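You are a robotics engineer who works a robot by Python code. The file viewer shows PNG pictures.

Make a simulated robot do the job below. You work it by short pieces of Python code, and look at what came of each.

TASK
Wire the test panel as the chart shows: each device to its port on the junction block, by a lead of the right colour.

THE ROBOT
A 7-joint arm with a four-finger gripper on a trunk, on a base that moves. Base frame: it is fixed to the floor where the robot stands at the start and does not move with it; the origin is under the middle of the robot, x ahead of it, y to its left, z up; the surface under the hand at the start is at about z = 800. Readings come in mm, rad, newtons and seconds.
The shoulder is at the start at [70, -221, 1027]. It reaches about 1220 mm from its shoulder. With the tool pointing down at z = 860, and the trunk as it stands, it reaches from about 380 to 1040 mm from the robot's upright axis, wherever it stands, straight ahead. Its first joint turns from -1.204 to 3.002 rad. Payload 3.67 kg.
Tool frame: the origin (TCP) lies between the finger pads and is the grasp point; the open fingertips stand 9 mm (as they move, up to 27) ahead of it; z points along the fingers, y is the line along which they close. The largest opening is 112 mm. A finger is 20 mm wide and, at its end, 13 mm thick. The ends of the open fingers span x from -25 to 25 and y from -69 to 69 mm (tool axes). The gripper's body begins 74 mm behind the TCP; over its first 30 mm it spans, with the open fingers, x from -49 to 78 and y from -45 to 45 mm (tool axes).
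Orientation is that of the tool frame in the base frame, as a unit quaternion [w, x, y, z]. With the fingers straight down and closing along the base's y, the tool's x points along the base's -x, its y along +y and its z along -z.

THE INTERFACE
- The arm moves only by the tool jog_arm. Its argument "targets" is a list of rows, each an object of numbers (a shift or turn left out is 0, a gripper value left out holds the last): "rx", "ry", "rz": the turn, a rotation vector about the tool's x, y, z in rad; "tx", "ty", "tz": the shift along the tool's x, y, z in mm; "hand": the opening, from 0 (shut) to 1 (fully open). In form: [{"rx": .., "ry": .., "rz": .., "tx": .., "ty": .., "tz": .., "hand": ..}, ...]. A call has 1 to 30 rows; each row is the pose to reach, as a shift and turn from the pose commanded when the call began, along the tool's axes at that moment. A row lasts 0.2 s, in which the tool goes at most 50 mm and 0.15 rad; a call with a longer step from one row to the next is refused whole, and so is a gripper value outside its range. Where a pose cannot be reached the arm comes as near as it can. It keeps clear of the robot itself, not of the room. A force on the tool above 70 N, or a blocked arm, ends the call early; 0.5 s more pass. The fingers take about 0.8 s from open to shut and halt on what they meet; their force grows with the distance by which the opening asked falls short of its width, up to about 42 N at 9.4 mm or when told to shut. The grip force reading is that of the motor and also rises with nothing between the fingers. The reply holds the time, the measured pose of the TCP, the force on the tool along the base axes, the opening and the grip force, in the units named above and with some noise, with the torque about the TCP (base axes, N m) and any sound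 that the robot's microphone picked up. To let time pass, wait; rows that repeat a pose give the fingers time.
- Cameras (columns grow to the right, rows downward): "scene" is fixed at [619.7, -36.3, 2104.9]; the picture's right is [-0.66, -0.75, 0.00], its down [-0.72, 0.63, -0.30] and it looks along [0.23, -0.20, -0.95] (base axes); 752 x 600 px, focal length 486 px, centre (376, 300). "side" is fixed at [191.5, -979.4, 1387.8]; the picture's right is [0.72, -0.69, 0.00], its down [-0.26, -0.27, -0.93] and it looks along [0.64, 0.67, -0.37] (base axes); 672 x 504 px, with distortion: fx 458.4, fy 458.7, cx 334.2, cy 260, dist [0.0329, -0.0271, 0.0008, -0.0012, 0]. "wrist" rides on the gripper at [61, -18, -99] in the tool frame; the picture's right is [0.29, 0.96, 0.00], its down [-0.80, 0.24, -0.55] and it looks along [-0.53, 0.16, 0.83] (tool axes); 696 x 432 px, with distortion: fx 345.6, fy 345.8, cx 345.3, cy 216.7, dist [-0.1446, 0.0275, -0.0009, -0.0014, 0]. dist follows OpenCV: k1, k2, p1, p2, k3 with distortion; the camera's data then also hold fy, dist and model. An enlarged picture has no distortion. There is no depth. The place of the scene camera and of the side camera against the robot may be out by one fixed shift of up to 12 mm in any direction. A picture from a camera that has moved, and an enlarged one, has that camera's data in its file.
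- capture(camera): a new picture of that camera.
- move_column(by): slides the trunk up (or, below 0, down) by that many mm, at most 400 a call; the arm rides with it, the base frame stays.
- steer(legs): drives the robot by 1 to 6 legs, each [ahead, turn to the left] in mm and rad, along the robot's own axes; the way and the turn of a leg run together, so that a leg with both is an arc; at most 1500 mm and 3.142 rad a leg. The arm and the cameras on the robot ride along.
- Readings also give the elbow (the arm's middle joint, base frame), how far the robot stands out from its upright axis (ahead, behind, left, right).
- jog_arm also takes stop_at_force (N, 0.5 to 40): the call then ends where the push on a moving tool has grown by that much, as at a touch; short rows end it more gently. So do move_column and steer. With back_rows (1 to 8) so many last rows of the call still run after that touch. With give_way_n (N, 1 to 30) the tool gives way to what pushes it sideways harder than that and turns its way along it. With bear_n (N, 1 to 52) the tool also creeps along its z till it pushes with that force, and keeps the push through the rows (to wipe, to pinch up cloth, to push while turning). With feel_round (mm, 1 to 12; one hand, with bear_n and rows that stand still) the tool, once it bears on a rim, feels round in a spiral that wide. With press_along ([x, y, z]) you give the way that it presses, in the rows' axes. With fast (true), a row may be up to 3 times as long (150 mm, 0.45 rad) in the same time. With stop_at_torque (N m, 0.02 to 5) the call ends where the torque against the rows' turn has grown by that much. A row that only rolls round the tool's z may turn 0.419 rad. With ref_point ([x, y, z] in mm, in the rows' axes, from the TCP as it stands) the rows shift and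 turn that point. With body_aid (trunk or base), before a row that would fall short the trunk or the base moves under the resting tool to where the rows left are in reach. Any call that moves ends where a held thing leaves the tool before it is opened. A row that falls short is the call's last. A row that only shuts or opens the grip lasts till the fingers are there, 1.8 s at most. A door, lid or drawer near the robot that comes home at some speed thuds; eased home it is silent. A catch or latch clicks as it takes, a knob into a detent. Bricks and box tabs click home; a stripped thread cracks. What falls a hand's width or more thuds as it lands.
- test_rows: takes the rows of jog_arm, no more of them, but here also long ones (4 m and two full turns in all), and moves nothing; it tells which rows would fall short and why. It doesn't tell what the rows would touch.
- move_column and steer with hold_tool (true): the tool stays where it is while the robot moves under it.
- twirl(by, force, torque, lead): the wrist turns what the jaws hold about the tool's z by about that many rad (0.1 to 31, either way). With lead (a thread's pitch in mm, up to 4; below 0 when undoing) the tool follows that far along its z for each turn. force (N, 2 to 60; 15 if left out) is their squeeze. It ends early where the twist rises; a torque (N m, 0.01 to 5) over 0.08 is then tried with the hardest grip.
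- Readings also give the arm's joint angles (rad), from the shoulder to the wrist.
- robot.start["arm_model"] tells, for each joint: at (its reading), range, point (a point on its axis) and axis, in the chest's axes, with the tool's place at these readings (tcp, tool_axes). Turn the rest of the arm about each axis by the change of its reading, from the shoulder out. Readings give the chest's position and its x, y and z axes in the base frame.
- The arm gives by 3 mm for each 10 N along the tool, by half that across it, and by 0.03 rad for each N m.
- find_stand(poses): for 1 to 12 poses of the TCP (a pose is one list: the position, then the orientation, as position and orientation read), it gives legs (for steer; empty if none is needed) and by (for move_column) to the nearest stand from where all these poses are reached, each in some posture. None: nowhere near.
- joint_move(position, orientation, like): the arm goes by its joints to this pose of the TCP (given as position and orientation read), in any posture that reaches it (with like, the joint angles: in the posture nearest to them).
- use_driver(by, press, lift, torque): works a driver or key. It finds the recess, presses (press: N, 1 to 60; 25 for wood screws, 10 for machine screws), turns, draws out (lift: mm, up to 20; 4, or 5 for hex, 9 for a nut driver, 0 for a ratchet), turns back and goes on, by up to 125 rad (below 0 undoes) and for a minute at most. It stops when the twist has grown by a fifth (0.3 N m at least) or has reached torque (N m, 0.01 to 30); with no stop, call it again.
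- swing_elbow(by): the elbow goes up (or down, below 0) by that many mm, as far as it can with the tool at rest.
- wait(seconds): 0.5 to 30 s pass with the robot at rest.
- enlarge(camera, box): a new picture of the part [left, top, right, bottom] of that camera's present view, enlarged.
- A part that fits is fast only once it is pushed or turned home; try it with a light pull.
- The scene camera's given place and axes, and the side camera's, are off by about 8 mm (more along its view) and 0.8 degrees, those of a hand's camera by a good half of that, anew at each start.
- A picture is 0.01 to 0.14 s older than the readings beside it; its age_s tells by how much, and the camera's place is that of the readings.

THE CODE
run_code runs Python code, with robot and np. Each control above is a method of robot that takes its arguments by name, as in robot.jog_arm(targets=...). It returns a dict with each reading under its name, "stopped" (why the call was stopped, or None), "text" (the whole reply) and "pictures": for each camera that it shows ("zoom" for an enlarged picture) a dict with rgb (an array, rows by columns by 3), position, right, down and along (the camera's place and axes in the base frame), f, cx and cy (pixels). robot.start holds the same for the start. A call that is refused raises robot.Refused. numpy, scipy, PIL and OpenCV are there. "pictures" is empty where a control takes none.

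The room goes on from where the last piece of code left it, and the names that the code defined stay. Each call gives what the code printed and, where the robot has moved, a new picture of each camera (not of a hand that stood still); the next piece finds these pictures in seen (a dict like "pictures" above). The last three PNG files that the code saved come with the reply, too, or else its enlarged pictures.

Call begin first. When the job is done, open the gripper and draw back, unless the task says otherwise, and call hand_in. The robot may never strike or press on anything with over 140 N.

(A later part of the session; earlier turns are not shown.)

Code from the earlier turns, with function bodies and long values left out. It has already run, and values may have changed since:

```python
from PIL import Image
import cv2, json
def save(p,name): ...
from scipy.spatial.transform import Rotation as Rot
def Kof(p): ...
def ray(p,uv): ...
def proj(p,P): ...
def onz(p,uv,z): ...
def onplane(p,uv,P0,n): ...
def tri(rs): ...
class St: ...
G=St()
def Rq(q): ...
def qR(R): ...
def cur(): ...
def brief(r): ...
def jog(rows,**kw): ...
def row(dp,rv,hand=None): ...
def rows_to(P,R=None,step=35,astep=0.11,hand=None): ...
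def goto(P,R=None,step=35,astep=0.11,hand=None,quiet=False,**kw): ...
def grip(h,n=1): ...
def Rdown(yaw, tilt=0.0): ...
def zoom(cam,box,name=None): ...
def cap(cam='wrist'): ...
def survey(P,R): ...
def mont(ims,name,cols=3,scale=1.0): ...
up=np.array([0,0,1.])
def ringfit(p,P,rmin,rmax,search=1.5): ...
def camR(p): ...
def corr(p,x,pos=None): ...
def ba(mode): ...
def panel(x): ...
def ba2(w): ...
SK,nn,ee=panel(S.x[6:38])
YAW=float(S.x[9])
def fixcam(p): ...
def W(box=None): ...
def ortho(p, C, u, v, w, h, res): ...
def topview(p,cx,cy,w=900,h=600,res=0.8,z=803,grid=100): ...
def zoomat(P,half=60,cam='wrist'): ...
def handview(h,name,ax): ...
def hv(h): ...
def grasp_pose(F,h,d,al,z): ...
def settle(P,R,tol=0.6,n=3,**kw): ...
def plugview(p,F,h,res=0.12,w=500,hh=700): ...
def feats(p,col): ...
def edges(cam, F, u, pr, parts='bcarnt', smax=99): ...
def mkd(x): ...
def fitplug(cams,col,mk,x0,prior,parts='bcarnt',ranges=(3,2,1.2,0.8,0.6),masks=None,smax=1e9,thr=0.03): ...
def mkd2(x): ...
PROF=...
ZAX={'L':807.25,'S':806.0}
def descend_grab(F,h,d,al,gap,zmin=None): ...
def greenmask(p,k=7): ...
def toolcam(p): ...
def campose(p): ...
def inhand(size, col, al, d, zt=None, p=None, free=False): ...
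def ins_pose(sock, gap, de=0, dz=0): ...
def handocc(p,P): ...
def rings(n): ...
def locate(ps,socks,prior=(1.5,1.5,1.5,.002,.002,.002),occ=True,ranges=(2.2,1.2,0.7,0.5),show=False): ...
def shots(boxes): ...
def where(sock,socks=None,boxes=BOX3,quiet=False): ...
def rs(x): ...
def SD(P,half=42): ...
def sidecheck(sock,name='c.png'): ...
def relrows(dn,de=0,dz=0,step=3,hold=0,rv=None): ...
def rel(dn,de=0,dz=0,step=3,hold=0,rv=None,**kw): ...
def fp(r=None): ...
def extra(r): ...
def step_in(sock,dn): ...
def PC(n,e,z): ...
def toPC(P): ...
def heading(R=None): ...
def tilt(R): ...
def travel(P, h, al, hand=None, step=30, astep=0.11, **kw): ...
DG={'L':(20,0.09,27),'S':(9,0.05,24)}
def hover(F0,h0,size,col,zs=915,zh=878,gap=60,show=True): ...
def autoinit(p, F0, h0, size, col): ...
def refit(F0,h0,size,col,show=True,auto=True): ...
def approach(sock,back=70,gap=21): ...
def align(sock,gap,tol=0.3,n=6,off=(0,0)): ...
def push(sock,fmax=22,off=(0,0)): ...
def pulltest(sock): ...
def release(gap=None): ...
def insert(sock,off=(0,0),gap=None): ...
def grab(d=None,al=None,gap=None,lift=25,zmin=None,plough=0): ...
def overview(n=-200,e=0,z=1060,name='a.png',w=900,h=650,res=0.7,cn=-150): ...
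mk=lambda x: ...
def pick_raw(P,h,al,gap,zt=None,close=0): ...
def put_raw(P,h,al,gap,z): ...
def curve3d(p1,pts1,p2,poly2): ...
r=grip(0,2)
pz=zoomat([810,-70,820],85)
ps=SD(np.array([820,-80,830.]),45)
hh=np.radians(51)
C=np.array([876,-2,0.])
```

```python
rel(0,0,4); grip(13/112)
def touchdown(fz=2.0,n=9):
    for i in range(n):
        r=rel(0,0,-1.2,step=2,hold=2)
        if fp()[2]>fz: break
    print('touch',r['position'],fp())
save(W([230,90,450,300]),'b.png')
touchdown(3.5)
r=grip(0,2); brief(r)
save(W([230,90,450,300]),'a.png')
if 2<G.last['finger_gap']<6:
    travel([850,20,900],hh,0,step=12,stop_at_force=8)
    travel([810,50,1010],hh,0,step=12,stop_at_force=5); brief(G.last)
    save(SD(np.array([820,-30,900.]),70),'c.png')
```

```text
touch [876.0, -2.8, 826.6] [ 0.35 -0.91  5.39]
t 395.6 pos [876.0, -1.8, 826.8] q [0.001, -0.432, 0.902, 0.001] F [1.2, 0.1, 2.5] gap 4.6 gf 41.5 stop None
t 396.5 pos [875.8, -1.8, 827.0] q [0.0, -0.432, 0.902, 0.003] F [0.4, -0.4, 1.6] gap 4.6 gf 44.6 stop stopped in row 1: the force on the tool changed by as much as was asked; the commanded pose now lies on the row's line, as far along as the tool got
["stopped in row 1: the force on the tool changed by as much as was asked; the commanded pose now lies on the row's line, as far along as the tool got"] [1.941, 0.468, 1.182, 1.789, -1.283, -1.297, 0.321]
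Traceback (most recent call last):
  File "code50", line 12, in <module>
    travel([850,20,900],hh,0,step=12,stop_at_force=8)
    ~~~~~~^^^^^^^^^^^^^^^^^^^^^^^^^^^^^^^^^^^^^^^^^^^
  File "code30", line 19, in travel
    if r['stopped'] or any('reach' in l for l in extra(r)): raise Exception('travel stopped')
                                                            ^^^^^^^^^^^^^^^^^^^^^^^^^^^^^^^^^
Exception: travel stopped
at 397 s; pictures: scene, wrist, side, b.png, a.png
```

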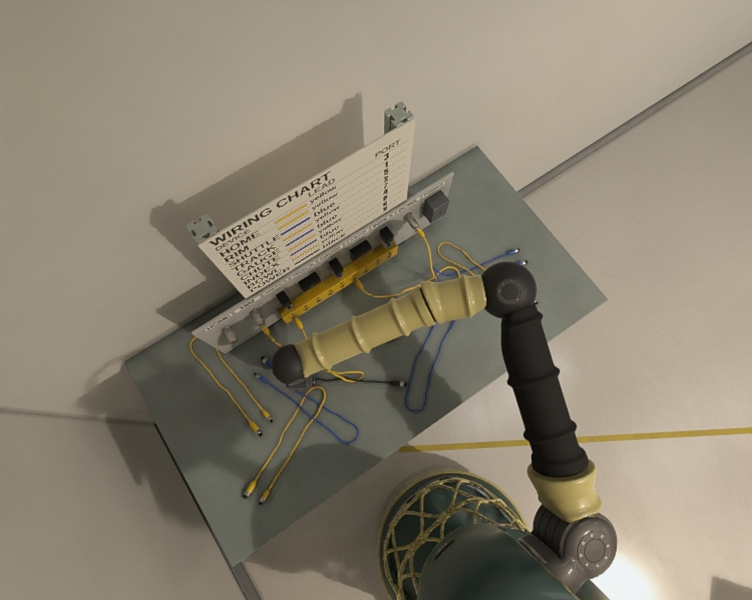

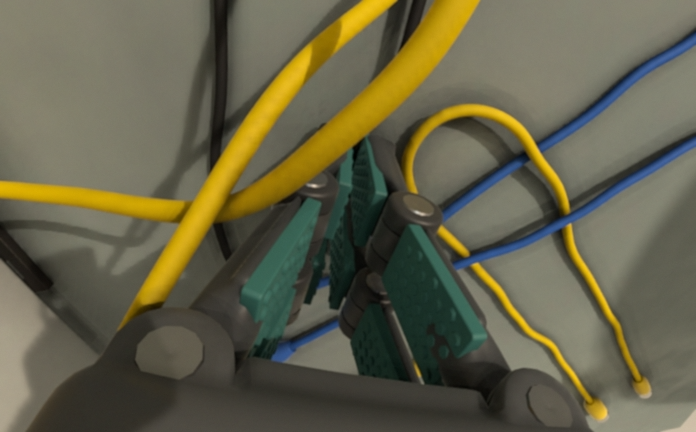

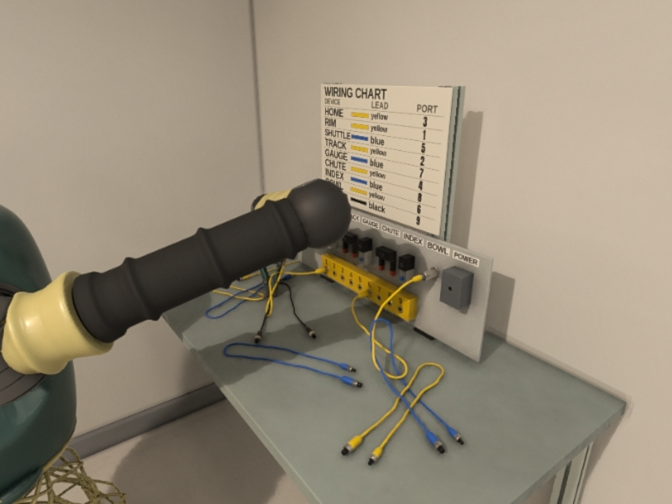

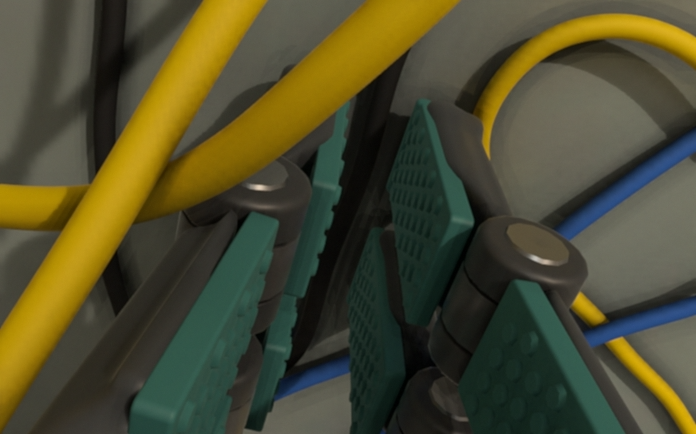

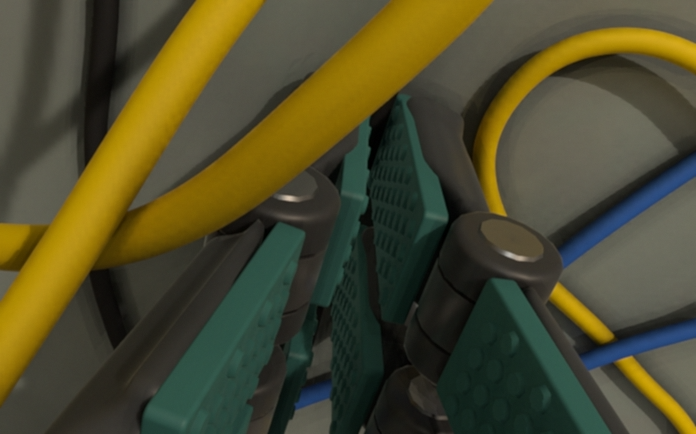

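```python
r=rel(0,0,7,step=3,hold=1); brief(r)
travel([850,20,900],hh,0,step=12,stop_at_force=6)
travel([810,50,1010],hh,0,step=12,stop_at_force=6); brief(G.last)
save(SD(np.array([820,-30,900.]),70),'c.png')
```

```text
t 400.6 pos [875.7, -1.9, 833.5] q [0.0, -0.432, 0.902, 0.002] F [-0.3, -0.3, -0.2] gap 3.4 gf 40.7 stop None
t 409.4 pos [810.2, 52.7, 1009.2] q [-0.002, -0.427, 0.904, -0.004] F [0.0, 0.2, -0.1] gap 3.4 gf 41.8 stop None
at 409 s; pictures: scene, wrist, side, c.png
```

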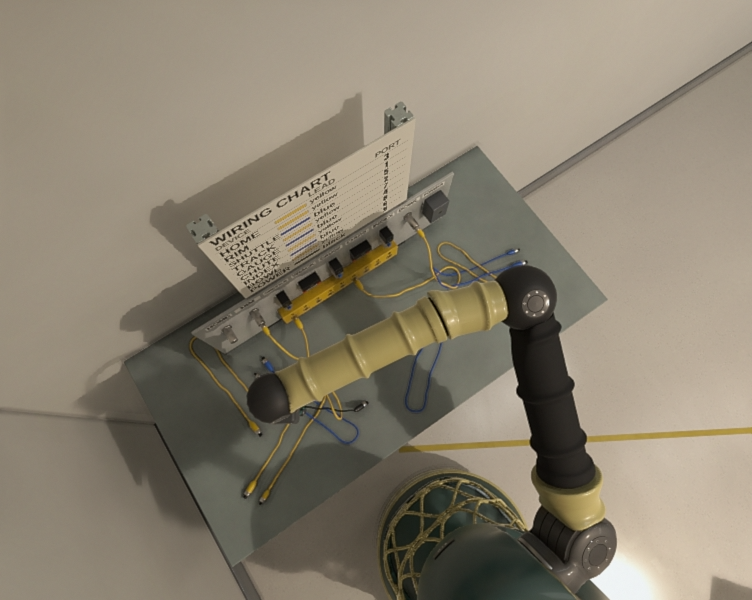

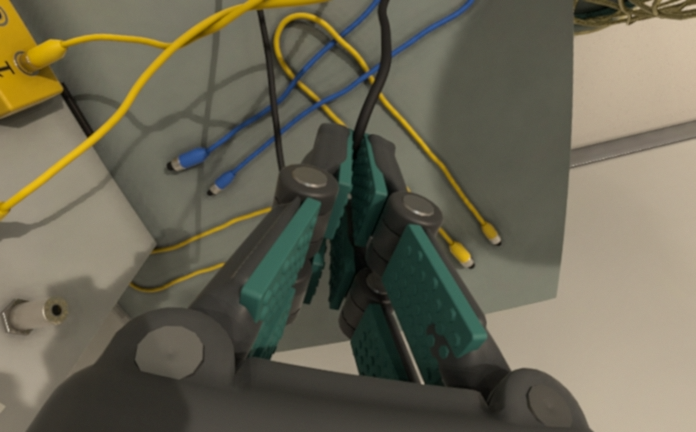

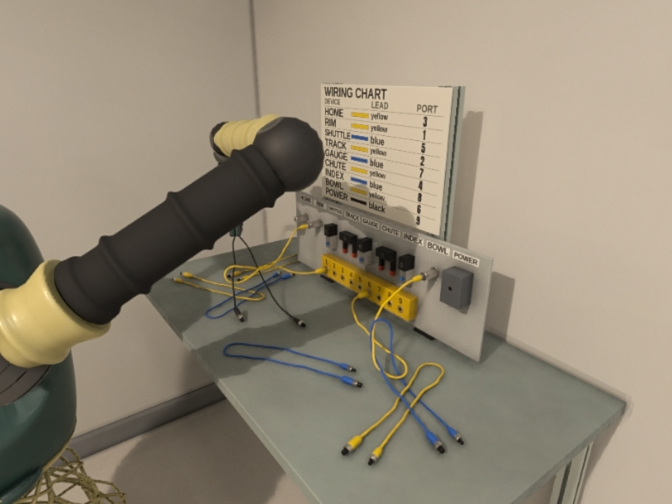

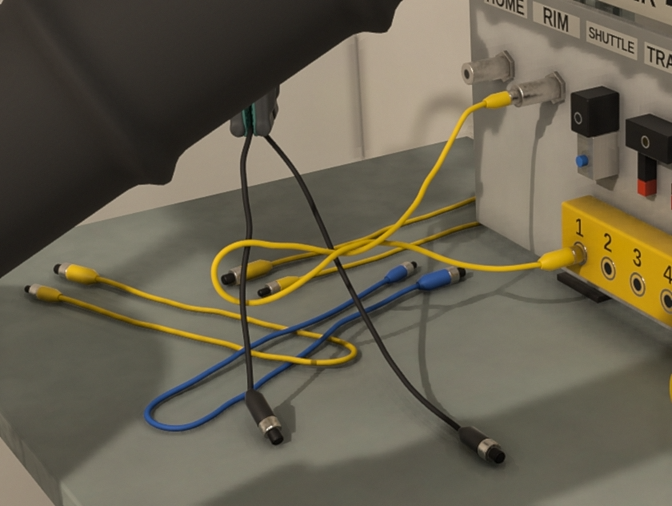

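```python
travel([790,40,1120],hh,0,step=12,stop_at_force=6); brief(G.last)
save(SD(np.array([820,-10,950.]),75),'b.png')
travel([780,30,1220],hh,0,step=12,stop_at_force=6); brief(G.last)
save(SD(np.array([820,-10,980.]),85),'c.png')
```

```text
t 417.5 pos [789.4, 38.8, 1120.7] q [0.001, -0.432, 0.902, 0.003] F [0.1, 0.9, -1.6] gap 3.4 gf 42.0 stop None
t 422.2 pos [781.0, 32.9, 1217.2] q [-0.002, -0.431, 0.902, -0.003] F [1.1, -0.8, 0.4] gap 3.0 gf 41.4 stop None
at 422 s; pictures: scene, wrist, side, b.png, c.png
```

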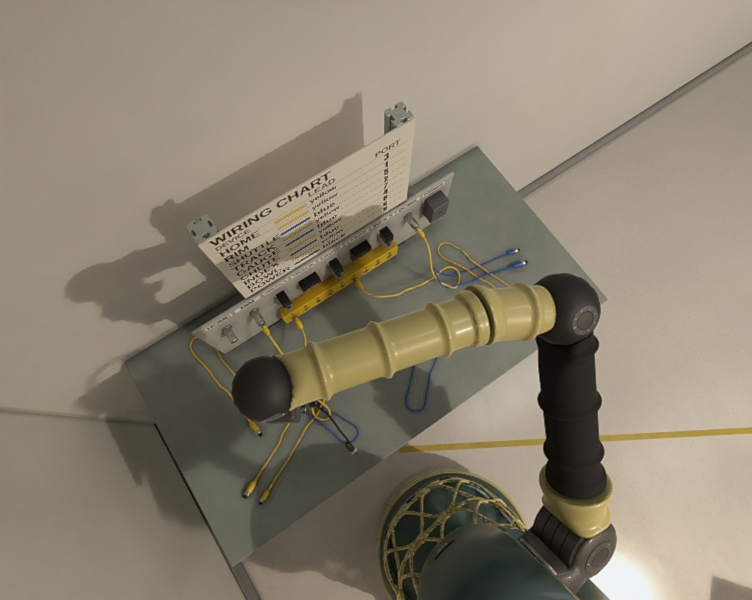

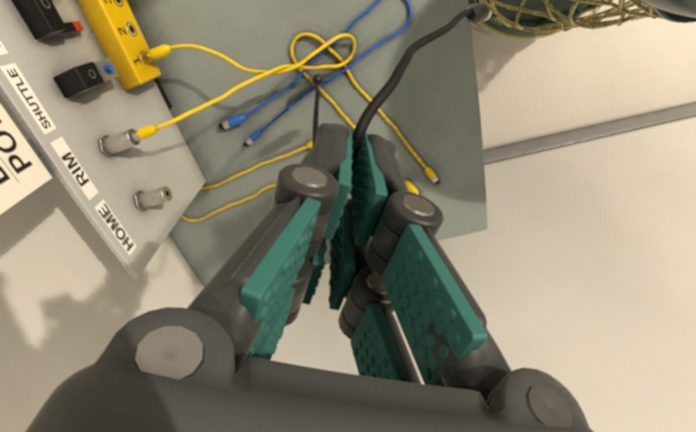

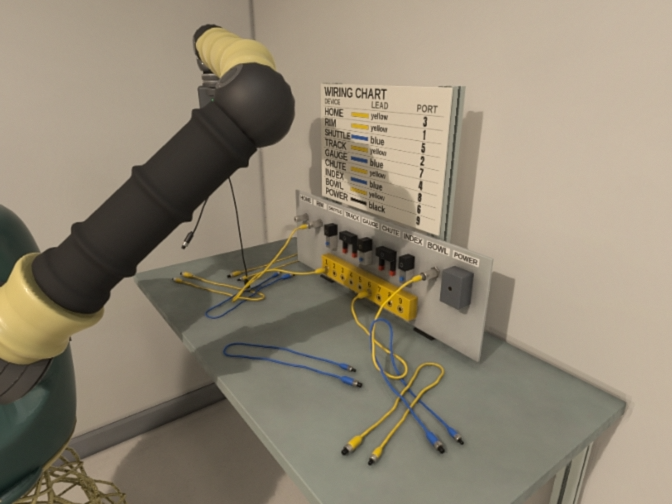

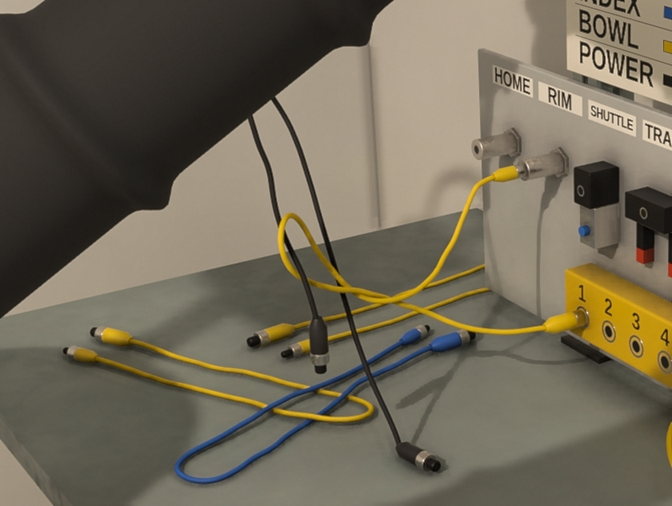

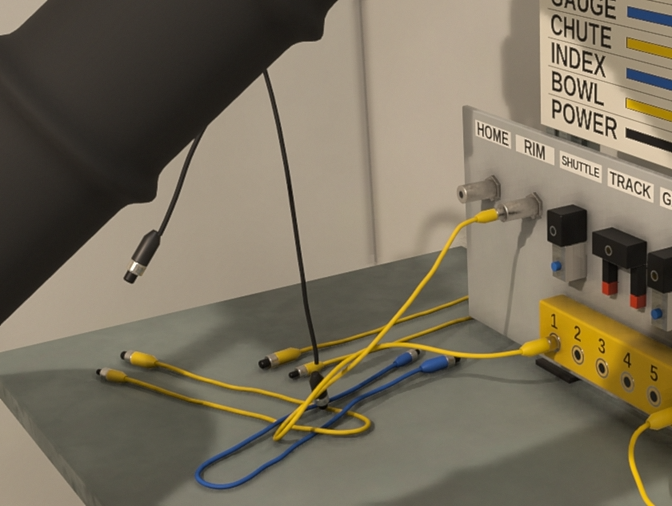

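```python
travel([770,40,1335],hh,0,step=12,stop_at_force=6); print(G.last['joint angles'])
travel([820,-150,1330],0.4,0,step=12,astep=0.05); print(G.last['joint angles'])
travel([835,-270,1270],0.2,0,step=10,astep=0.05); print(G.last['joint angles'])
G.last=robot.wait(seconds=3)
save(SD(np.array([830,-270,950.]),100),'c.png')
```

```text
[2.503, 0.328, 1.367, 1.396, -0.723, -1.834, 0.204]
[2.55, 0.553, 1.201, 1.424, -0.791, -1.88, 0.438]
[2.553, 0.728, 1.096, 1.517, -0.885, -1.847, 0.508]
at 441 s; pictures: scene, wrist, side, c.png
```

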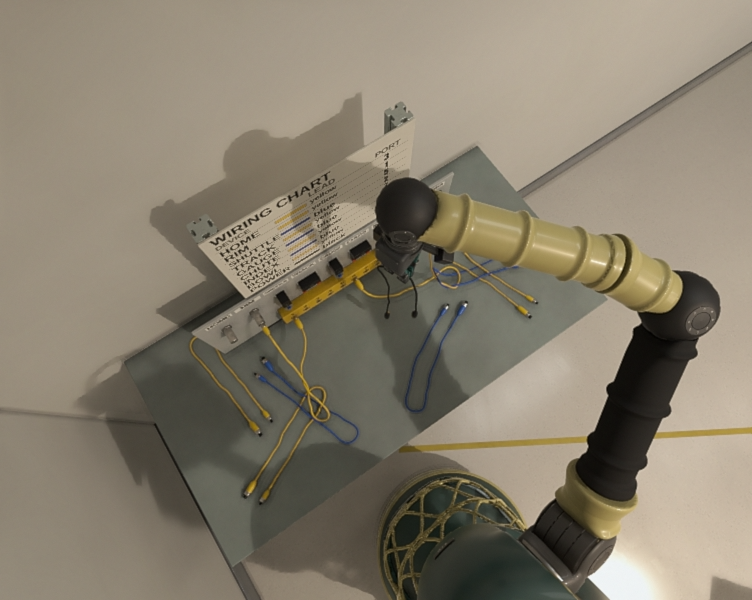

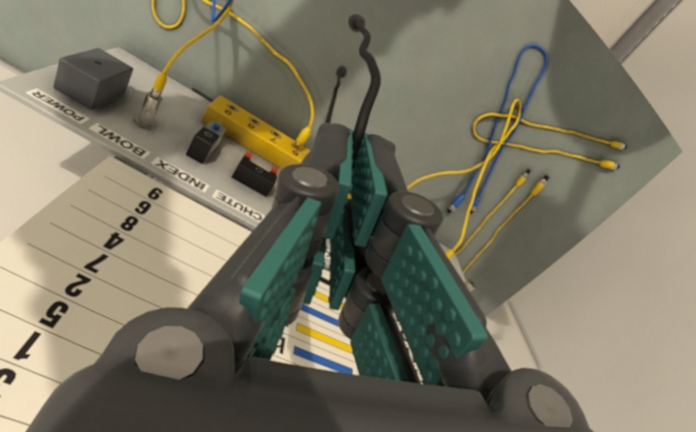

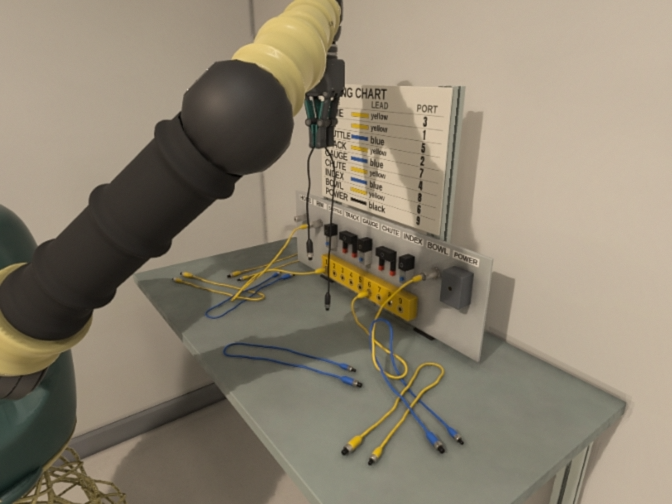

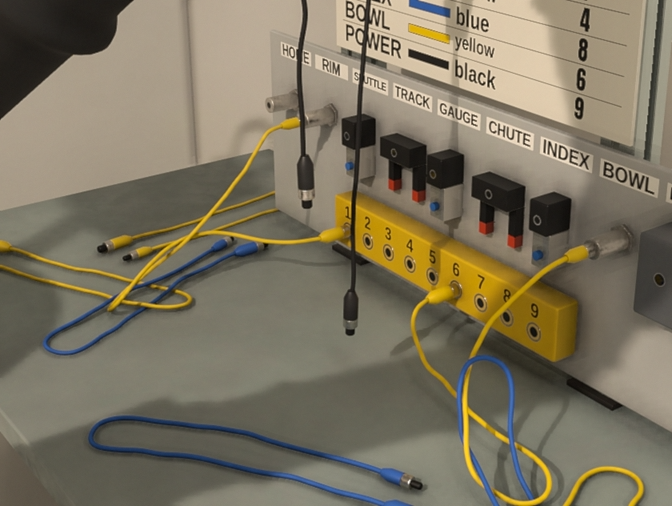

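```python
travel([850,-280,1235],0.1,0,step=8)
G.last=robot.wait(seconds=2)
for P_,h_ in [([850,-272,1212],0.1),([850,-165,1100],0.1),([825,-115,1040],0.5),([775,-85,975],1.1),([700,-85,895],1.5),([660,-90,840],1.57)]:
    travel(P_,h_,0,step=10,astep=0.06)
grip(24/112); travel([660,-90,930],1.57,0)
p=overview(-280,60,1030,res=0.55,cn=-200)
```

```text
at 468 s; pictures: scene, wrist, side, a.png
```

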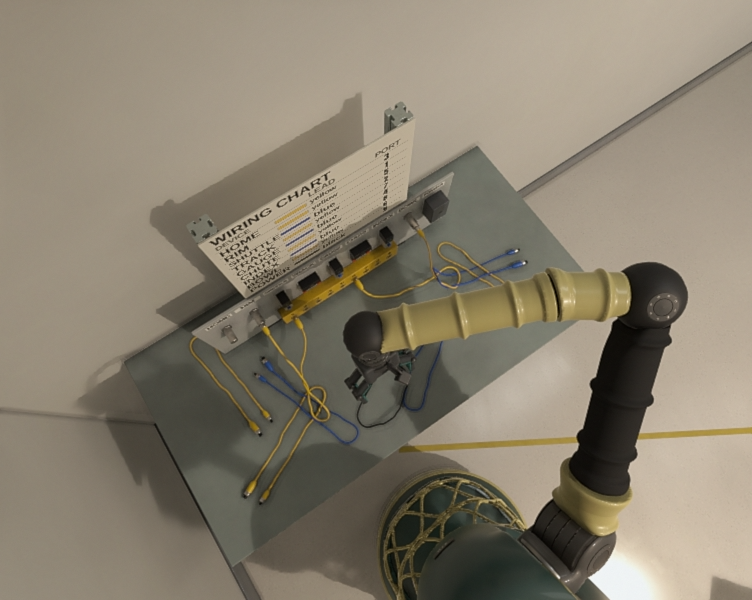

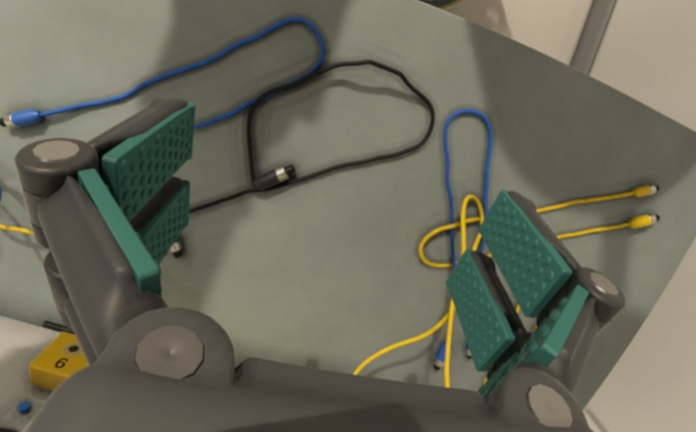

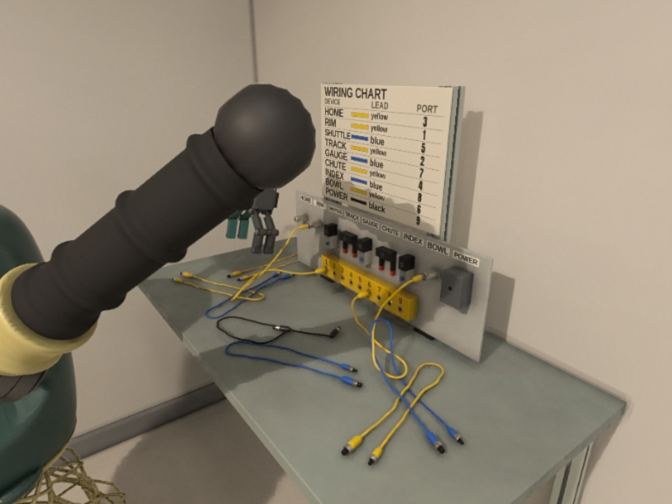

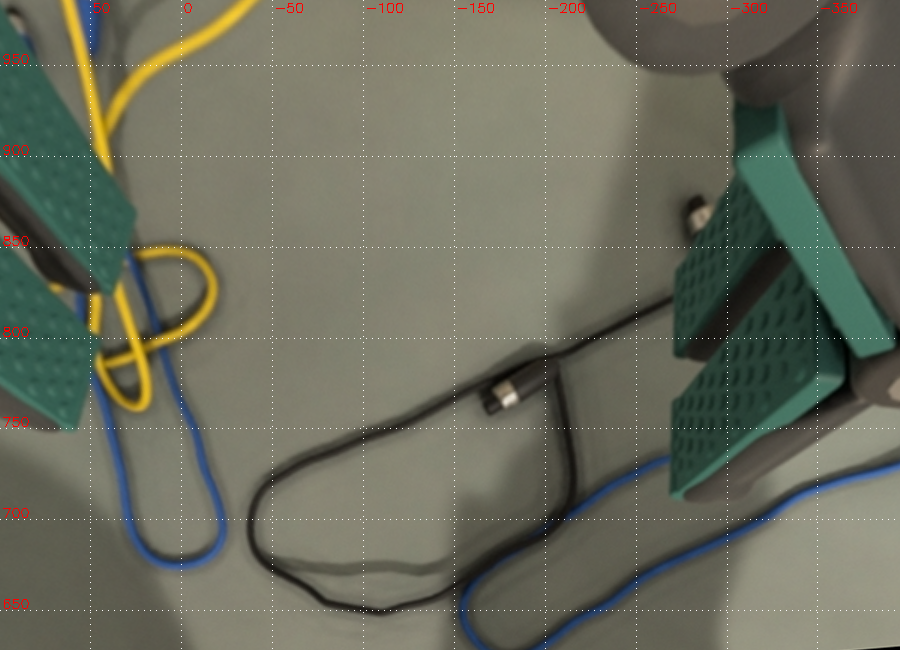

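```python
travel(PC(-220,-40,960),0.2,0.09,hand=60/112)
hover(np.array([868,-284]),0.35,'L','k')
```

```text
plug [ 867.87 -283.09  807.25] heading 0.356 (58, 62, 0.131) J [2.32, 0.984, 0.836, 2.037, -1.299, -1.258, 0.529]
at 472 s; pictures: scene, wrist, side, a.png
```

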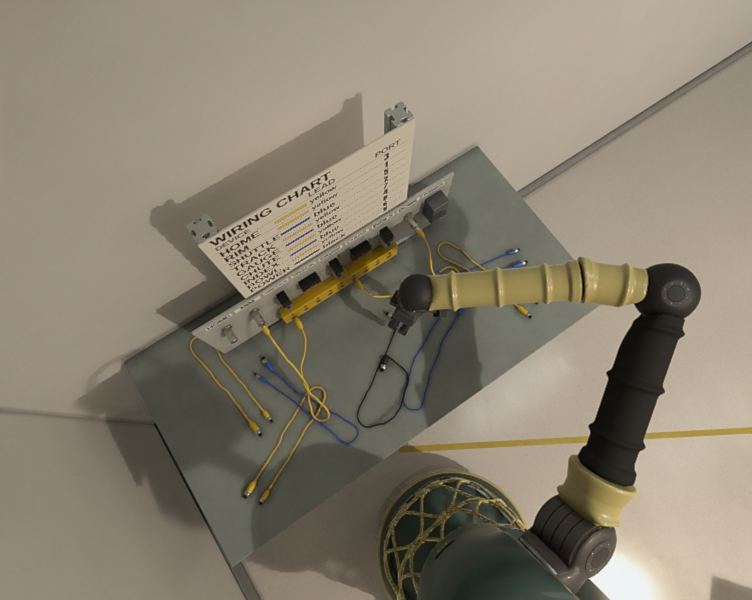

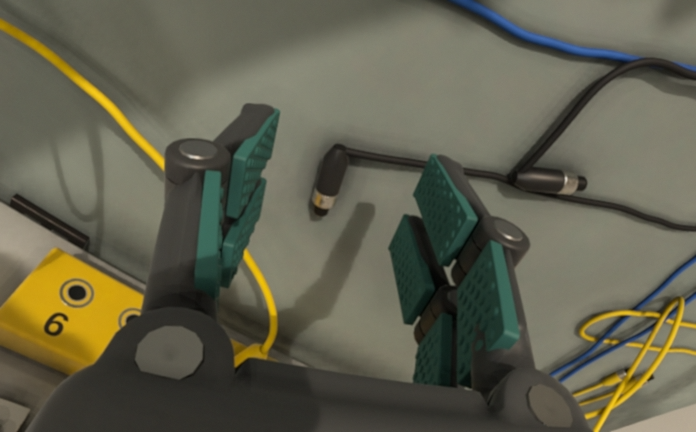

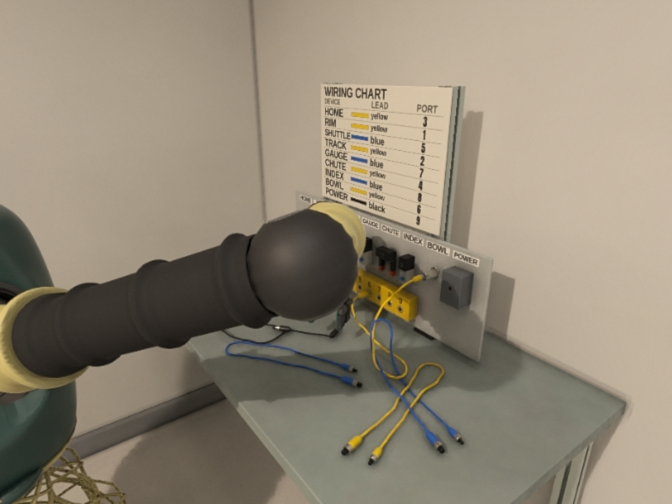

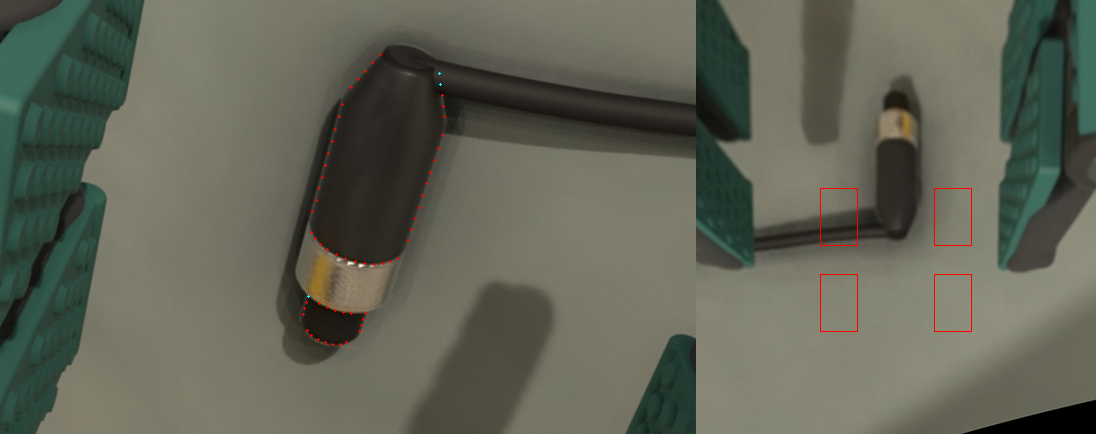

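```python
def toport(sock,via=True,xt=0.03):
    e_=toPC(SK[sock])[1]
    if via: travel(PC(-135,e_,905),YAW,G.al,step=15,stop_at_force=8)
    P,R=ins_pose(sock,50); travel(P+up*6,YAW,G.al,step=12,stop_at_force=8)
    P,R=ins_pose(sock,24); travel(P-up*xt*52,YAW,G.al+xt,step=8,stop_at_force=6)
    e=where(sock); Image.fromarray(sidecheck(sock,None)).save('b.png')
    fw=-(G.Ft[0])*np.cos(G.al+xt)+G.Ft[2]*np.sin(G.al+xt); print('box clearance to block face',round(fw-(49*np.cos(G.al+xt)-89*np.sin(G.al+xt)),1))
    return e
if grab(plough=5):
    travel(np.r_[cur()[0][:2],905],G.h,G.al,step=15,stop_at_force=8)
    e=toport('9')
```

```text
touch [-1.35  0.34  0.66] [ 1.45 -0.4   2.8 ]
touch [-0.76  0.38  0.36] [0.29 0.33 1.63]
gap 14.1 41.9 []
inhand [51.65  0.02  0.    0.   -0.  ] (10, 62, 0.125) F [-49.49   0.02  26.19] u [-1.    0.    0.09]
ring n, tip e, tip z: [-22.94  -1.2    0.8 ] dir [0.003, 0.023] corr [-0.27  0.5  -0.69] {'9': 17, '1': 17, '2': 40, '3': 45, '4': 45, '5': 52}
box clearance to block face 14.3
at 494 s; pictures: scene, wrist, side, a.png, b.png
```

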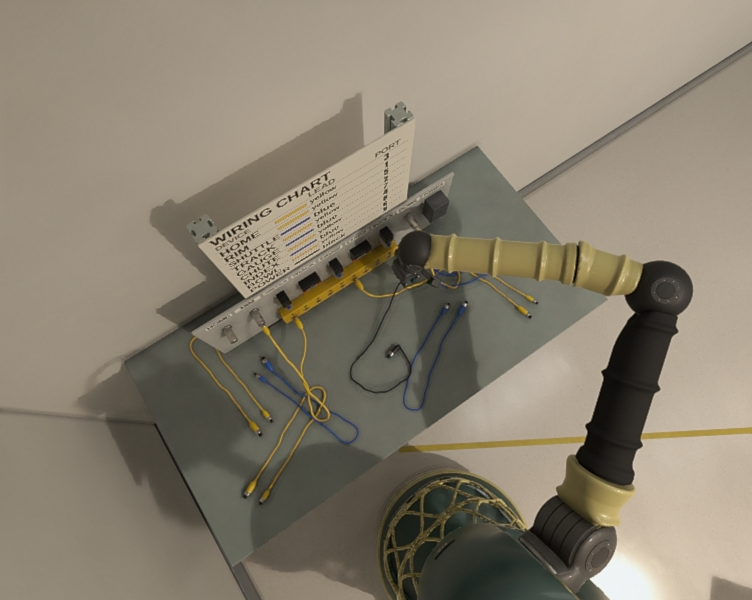

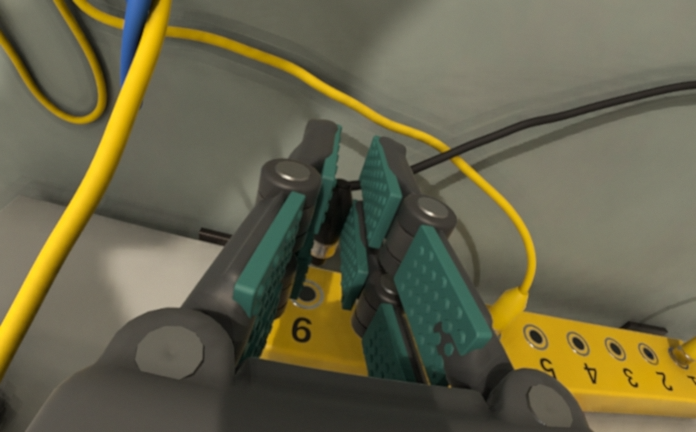

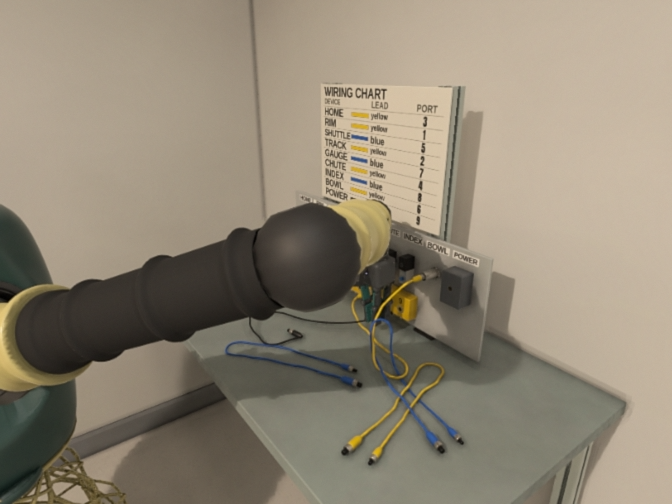

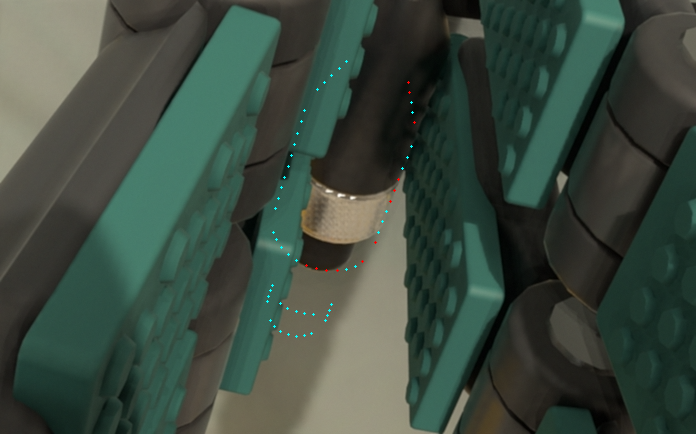

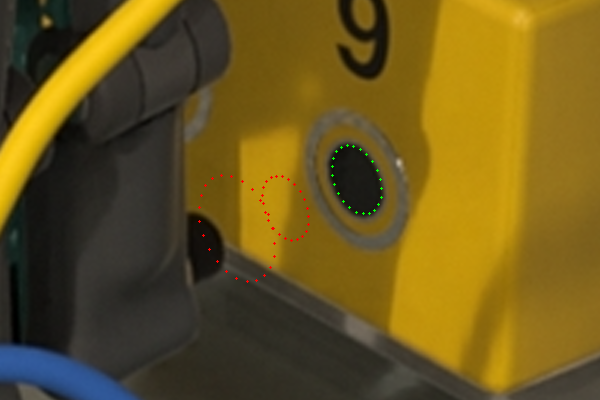

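```python
def inhand(size,col,al,d,zt=None,p=None,free=False):
    if p is None: p=W([250,190,400,310])
    t=toolcam(p)
    if zt is None: zt=800+27*np.cos(al)+25*abs(np.sin(al))+0.2
    Rt=Rdown(0,al).inv()
    def mk(x):
        return Rt.apply([x[0],x[1],ZAX[size]-zt+x[3]]),Rt.apply(Rot.from_euler('zy',[x[2],-x[4]]).apply([1,0,0])),PROF[size]
    best=None
    for dd in (0,-4,-8,-12,4):
        x0=[d+dd+25*np.cos(al)+24*np.sin(al),0.1,0,0,0]
        x,q,ims=fitplug([t],col,mk,x0,[3,.7,.015,3 if free else .01,.1 if free else .001],masks=[greenmask(p)],ranges=(2.5,1.5,.8,.5))
        if best is None or q[0]>best[1][0]: best=(x,q,ims)
        if q[0]>=27: break
    x,q,ims=best; F,u,_=mk(x); G.q=q; G.d=x[0]-25*np.cos(al)-24*np.sin(al); print('inhand d',round(G.d,1),'y',round(x[1],2),q,'F',F)
    return F,u,ims[0]
G.Ft,G.ut,im=inhand('L','k',0.09,12,zt=828.9); Image.fromarray(im).save('b.png')
rel(-45,0,20,step=12,stop_at_force=8)
h2=np.radians(-85); P2,_=grasp_pose(np.array([850,-290,807]),h2,G.d,0.09,0)
travel(np.r_[P2[:2],900],-0.6,0.09,step=15)
put_raw(P2,h2,0.09,30,830.3)
hover(np.array([850,-290]),h2,'L','k')
```

```text
inhand d 10.3 y 0.02 (21, 62, 0.042) F [-35.28   0.02  24.92]
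[-0.52 -0.03  3.36]
plug [ 845.01 -298.94  807.25] heading -2.385 (47, 62, 0.079) J [2.374, 0.714, 0.705, 1.957, -1.161, -1.206, 2.379]
at 509 s; pictures: scene, wrist, side, b.png, a.png
```

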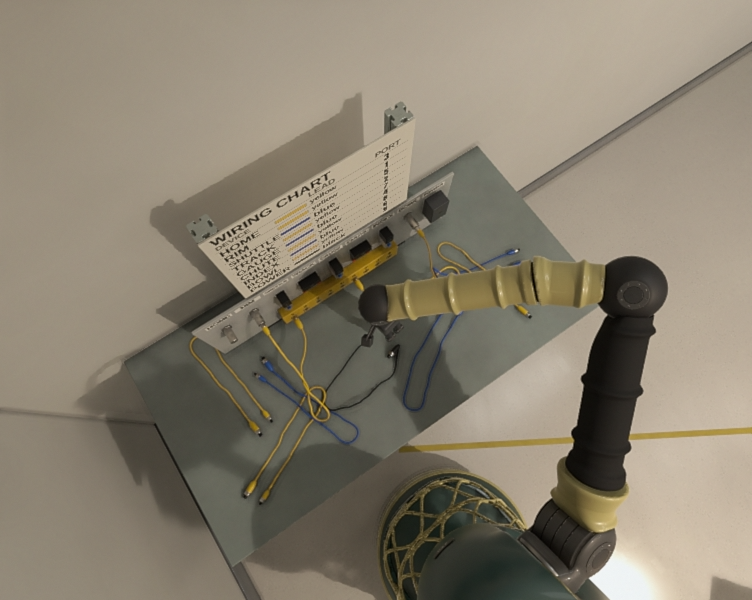

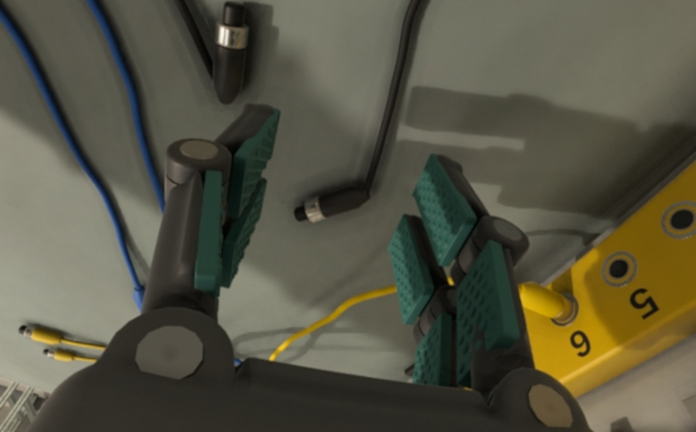

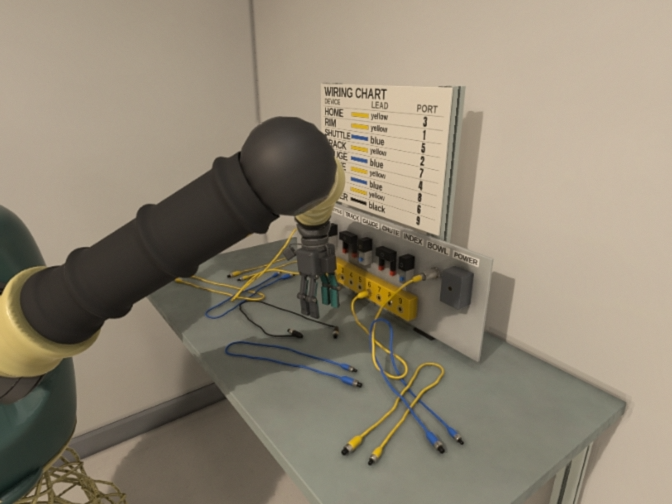

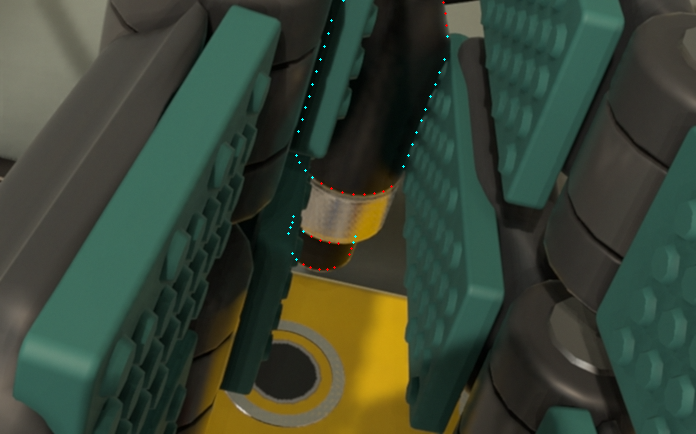

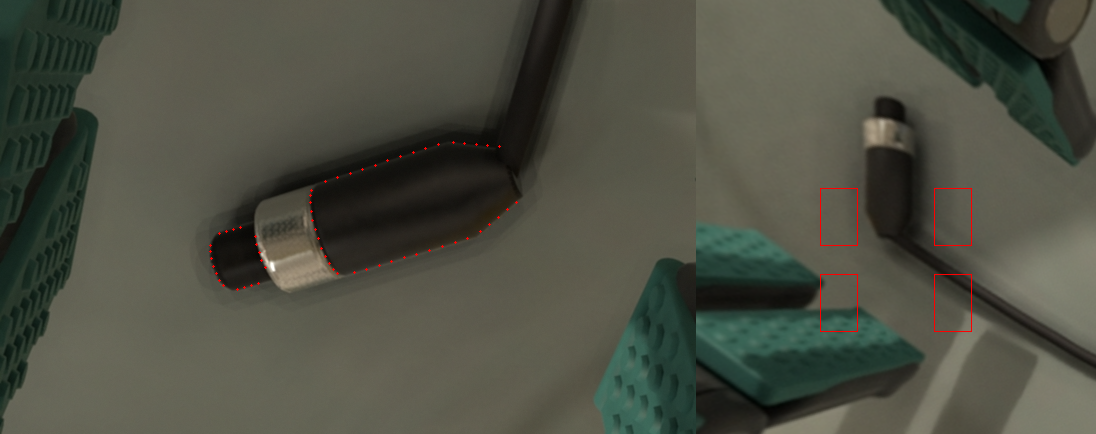

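```python
def relay(Fn,hn,s_edge=18,gap=None,zs=880,lift=8,hflip=None):
    # take the fitted plug by its nose end (hand reversed), set it down at Fn, heading hn
    F,h,size,col=G.plug; gap=gap or (23 if size=='L' else 20)
    hh=h+np.pi; hh-=2*np.pi*np.round((hh-0.6)/(2*np.pi)) if hflip is None else hflip
    P,_=grasp_pose(F,hh,-s_edge,0,0)
    travel(np.r_[P[:2],max(zs,cur()[0][2])],hh,0,hand=gap/112)
    pick_raw(P,hh,0,gap)
    travel(cur()[0]+[0,0,lift],hh,0,step=6)
    h2=hh+((hn-h+np.pi)%(2*np.pi)-np.pi); P2,_=grasp_pose(np.r_[Fn[:2],0],h2,-s_edge,0,0)
    put_raw(P2,h2,0,gap+3,828.8)
travel(np.r_[cur()[0][:2],915],G.h,0)
relay([852,-303],np.radians(-84),zs=915)
hover(np.array([852,-303]),np.radians(-84),'L','k')
```

```text
pick [ 1.78  1.95 -0.1 ] [-0.2   0.04  0.3 ] gap 14.0 42.1
[-0.26 -0.12  0.06]
plug [ 854.55 -306.3   807.25] heading -1.491 (21, 62, 0.149) J [2.377, 0.731, 0.698, 1.953, -1.173, -1.215, 2.353]
at 538 s; pictures: scene, wrist, side, a.png
```

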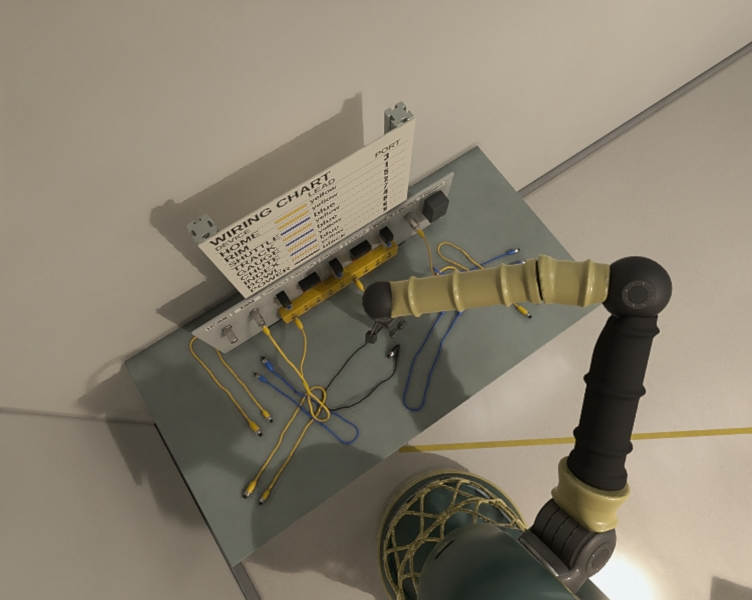

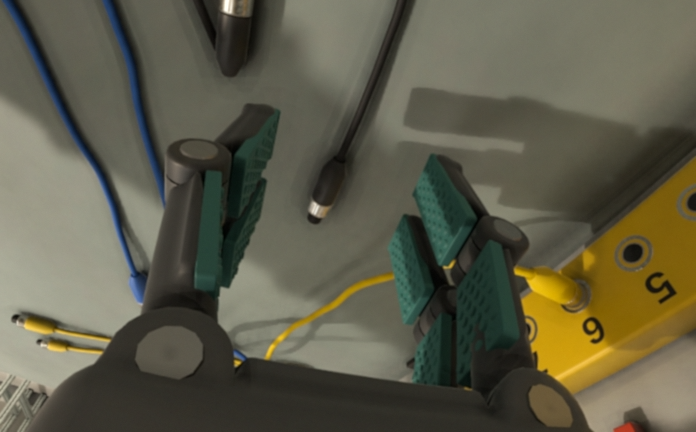

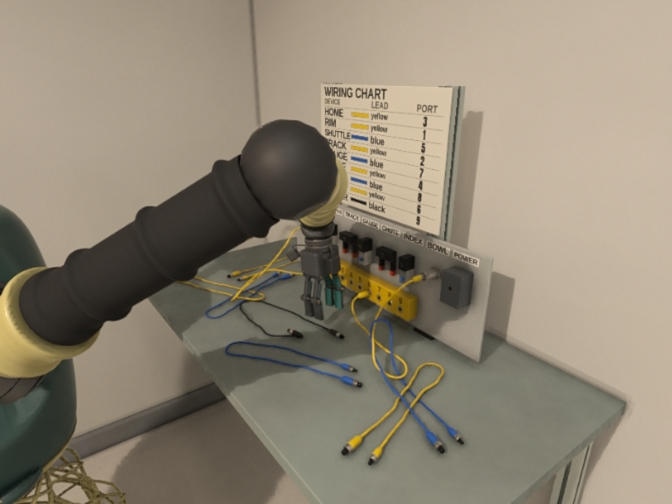

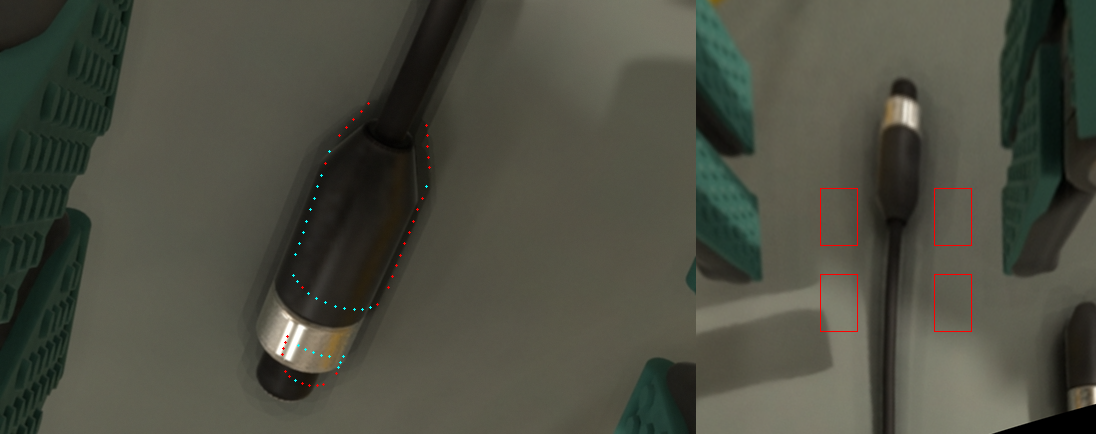

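```python
def refit(F0,h0,size,col,show=True,auto=True):
    pf=W()
    F1,h1=autoinit(pf,F0,h0,size,col) if auto else (F0,h0)
    pz=zoomat(F1-hv(h1)*12,52); best=None; u=hv(h1); e=np.array([u[1],-u[0],0]); m=[greenmask(pz)] if col!='k' else None
    rev=abs(((h1-G.h)+np.pi)%(2*np.pi)-np.pi)>1.2; parts='bcan' if rev else 'bcarnt'
    for a,b,c in [(0,0,0),(4,0,0),(-4,0,0),(4,2.5,-.08),(4,-2.5,.08),(0,2.5,0),(0,-2.5,0),(8,0,0),(-4,2.5,0),(-4,-2.5,0),(7,2.5,0),(7,-2.5,0)]:
        F2=F1+u*a+e*b
        x,q,ims=fitplug([pz],col,lambda x:(np.array([x[0],x[1],ZAX[size]]),hv(x[2]),PROF[size]),[F2[0],F2[1],h1+c],[5,5,.2],masks=m,parts=parts,ranges=(3,2,1.2,.8,.6))
        if best is None or q[0]>best[1][0]: best=(x,q,ims)
        if q[0]>0.76*q[1]: break
    x,q,ims=best; G.q=q
    F=np.array([x[0],x[1],ZAX[size]]); print('plug',F,'heading',round(x[2],3),q,'J',G.last['joint angles']); G.plug=(F,x[2],size,col)
    if show:
        d,al,gp=DG[size]; u=hv(x[2]); e=np.array([u[1],-u[0],0]); res=0.35
        im=ortho(pf,F-u*30-up*3,e,-u,400,434,res)
        for s0 in (d,d+30):
            for sg in(1,-1): cv2.rectangle(im,(int(200+sg*gp/2/res),int(217+(s0-30)/res)),(int(200+sg*(gp/2+13)/res),int(217+(s0-10)/res)),(255,0,0),1)
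        Image.fromarray(np.hstack([ims[0][:434],im[:ims[0].shape[0]]])).save('c.png')
    return F,x[2]
refit(np.array([855,-310,807.25]),-1.55,'L','k')
if G.q[0]>44 and grab():
    travel(np.r_[cur()[0][:2],905],G.h,G.al,step=15,stop_at_force=8)
    travel(PC(-150,-100,910),-0.5,G.al,step=15,stop_at_force=8)
    e=toport('9')
```

```text
plug [ 852.5  -310.42  807.25] heading -1.556 (45, 62, 0.098) J [2.377, 0.731, 0.698, 1.953, -1.173, -1.215, 2.353]
touch [-0.12 -0.03  0.46] [-0.32  0.01  3.79]
gap 13.6 38.5 []
inhand d 20.6 y 0.32 (26, 62, 0.116) F [-45.51   0.32  25.83]
ring n, tip e, tip z: [-24.07  -0.47   2.36] dir [0.004, 0.034] corr [0.82 0.08 0.2 ] {'9': 9, '1': 12, '2': 37, '3': 46, '4': 46, '5': 49}
box clearance to block face 10.3
at 558 s; pictures: scene, wrist, side, c.png, a.png, b.png
```

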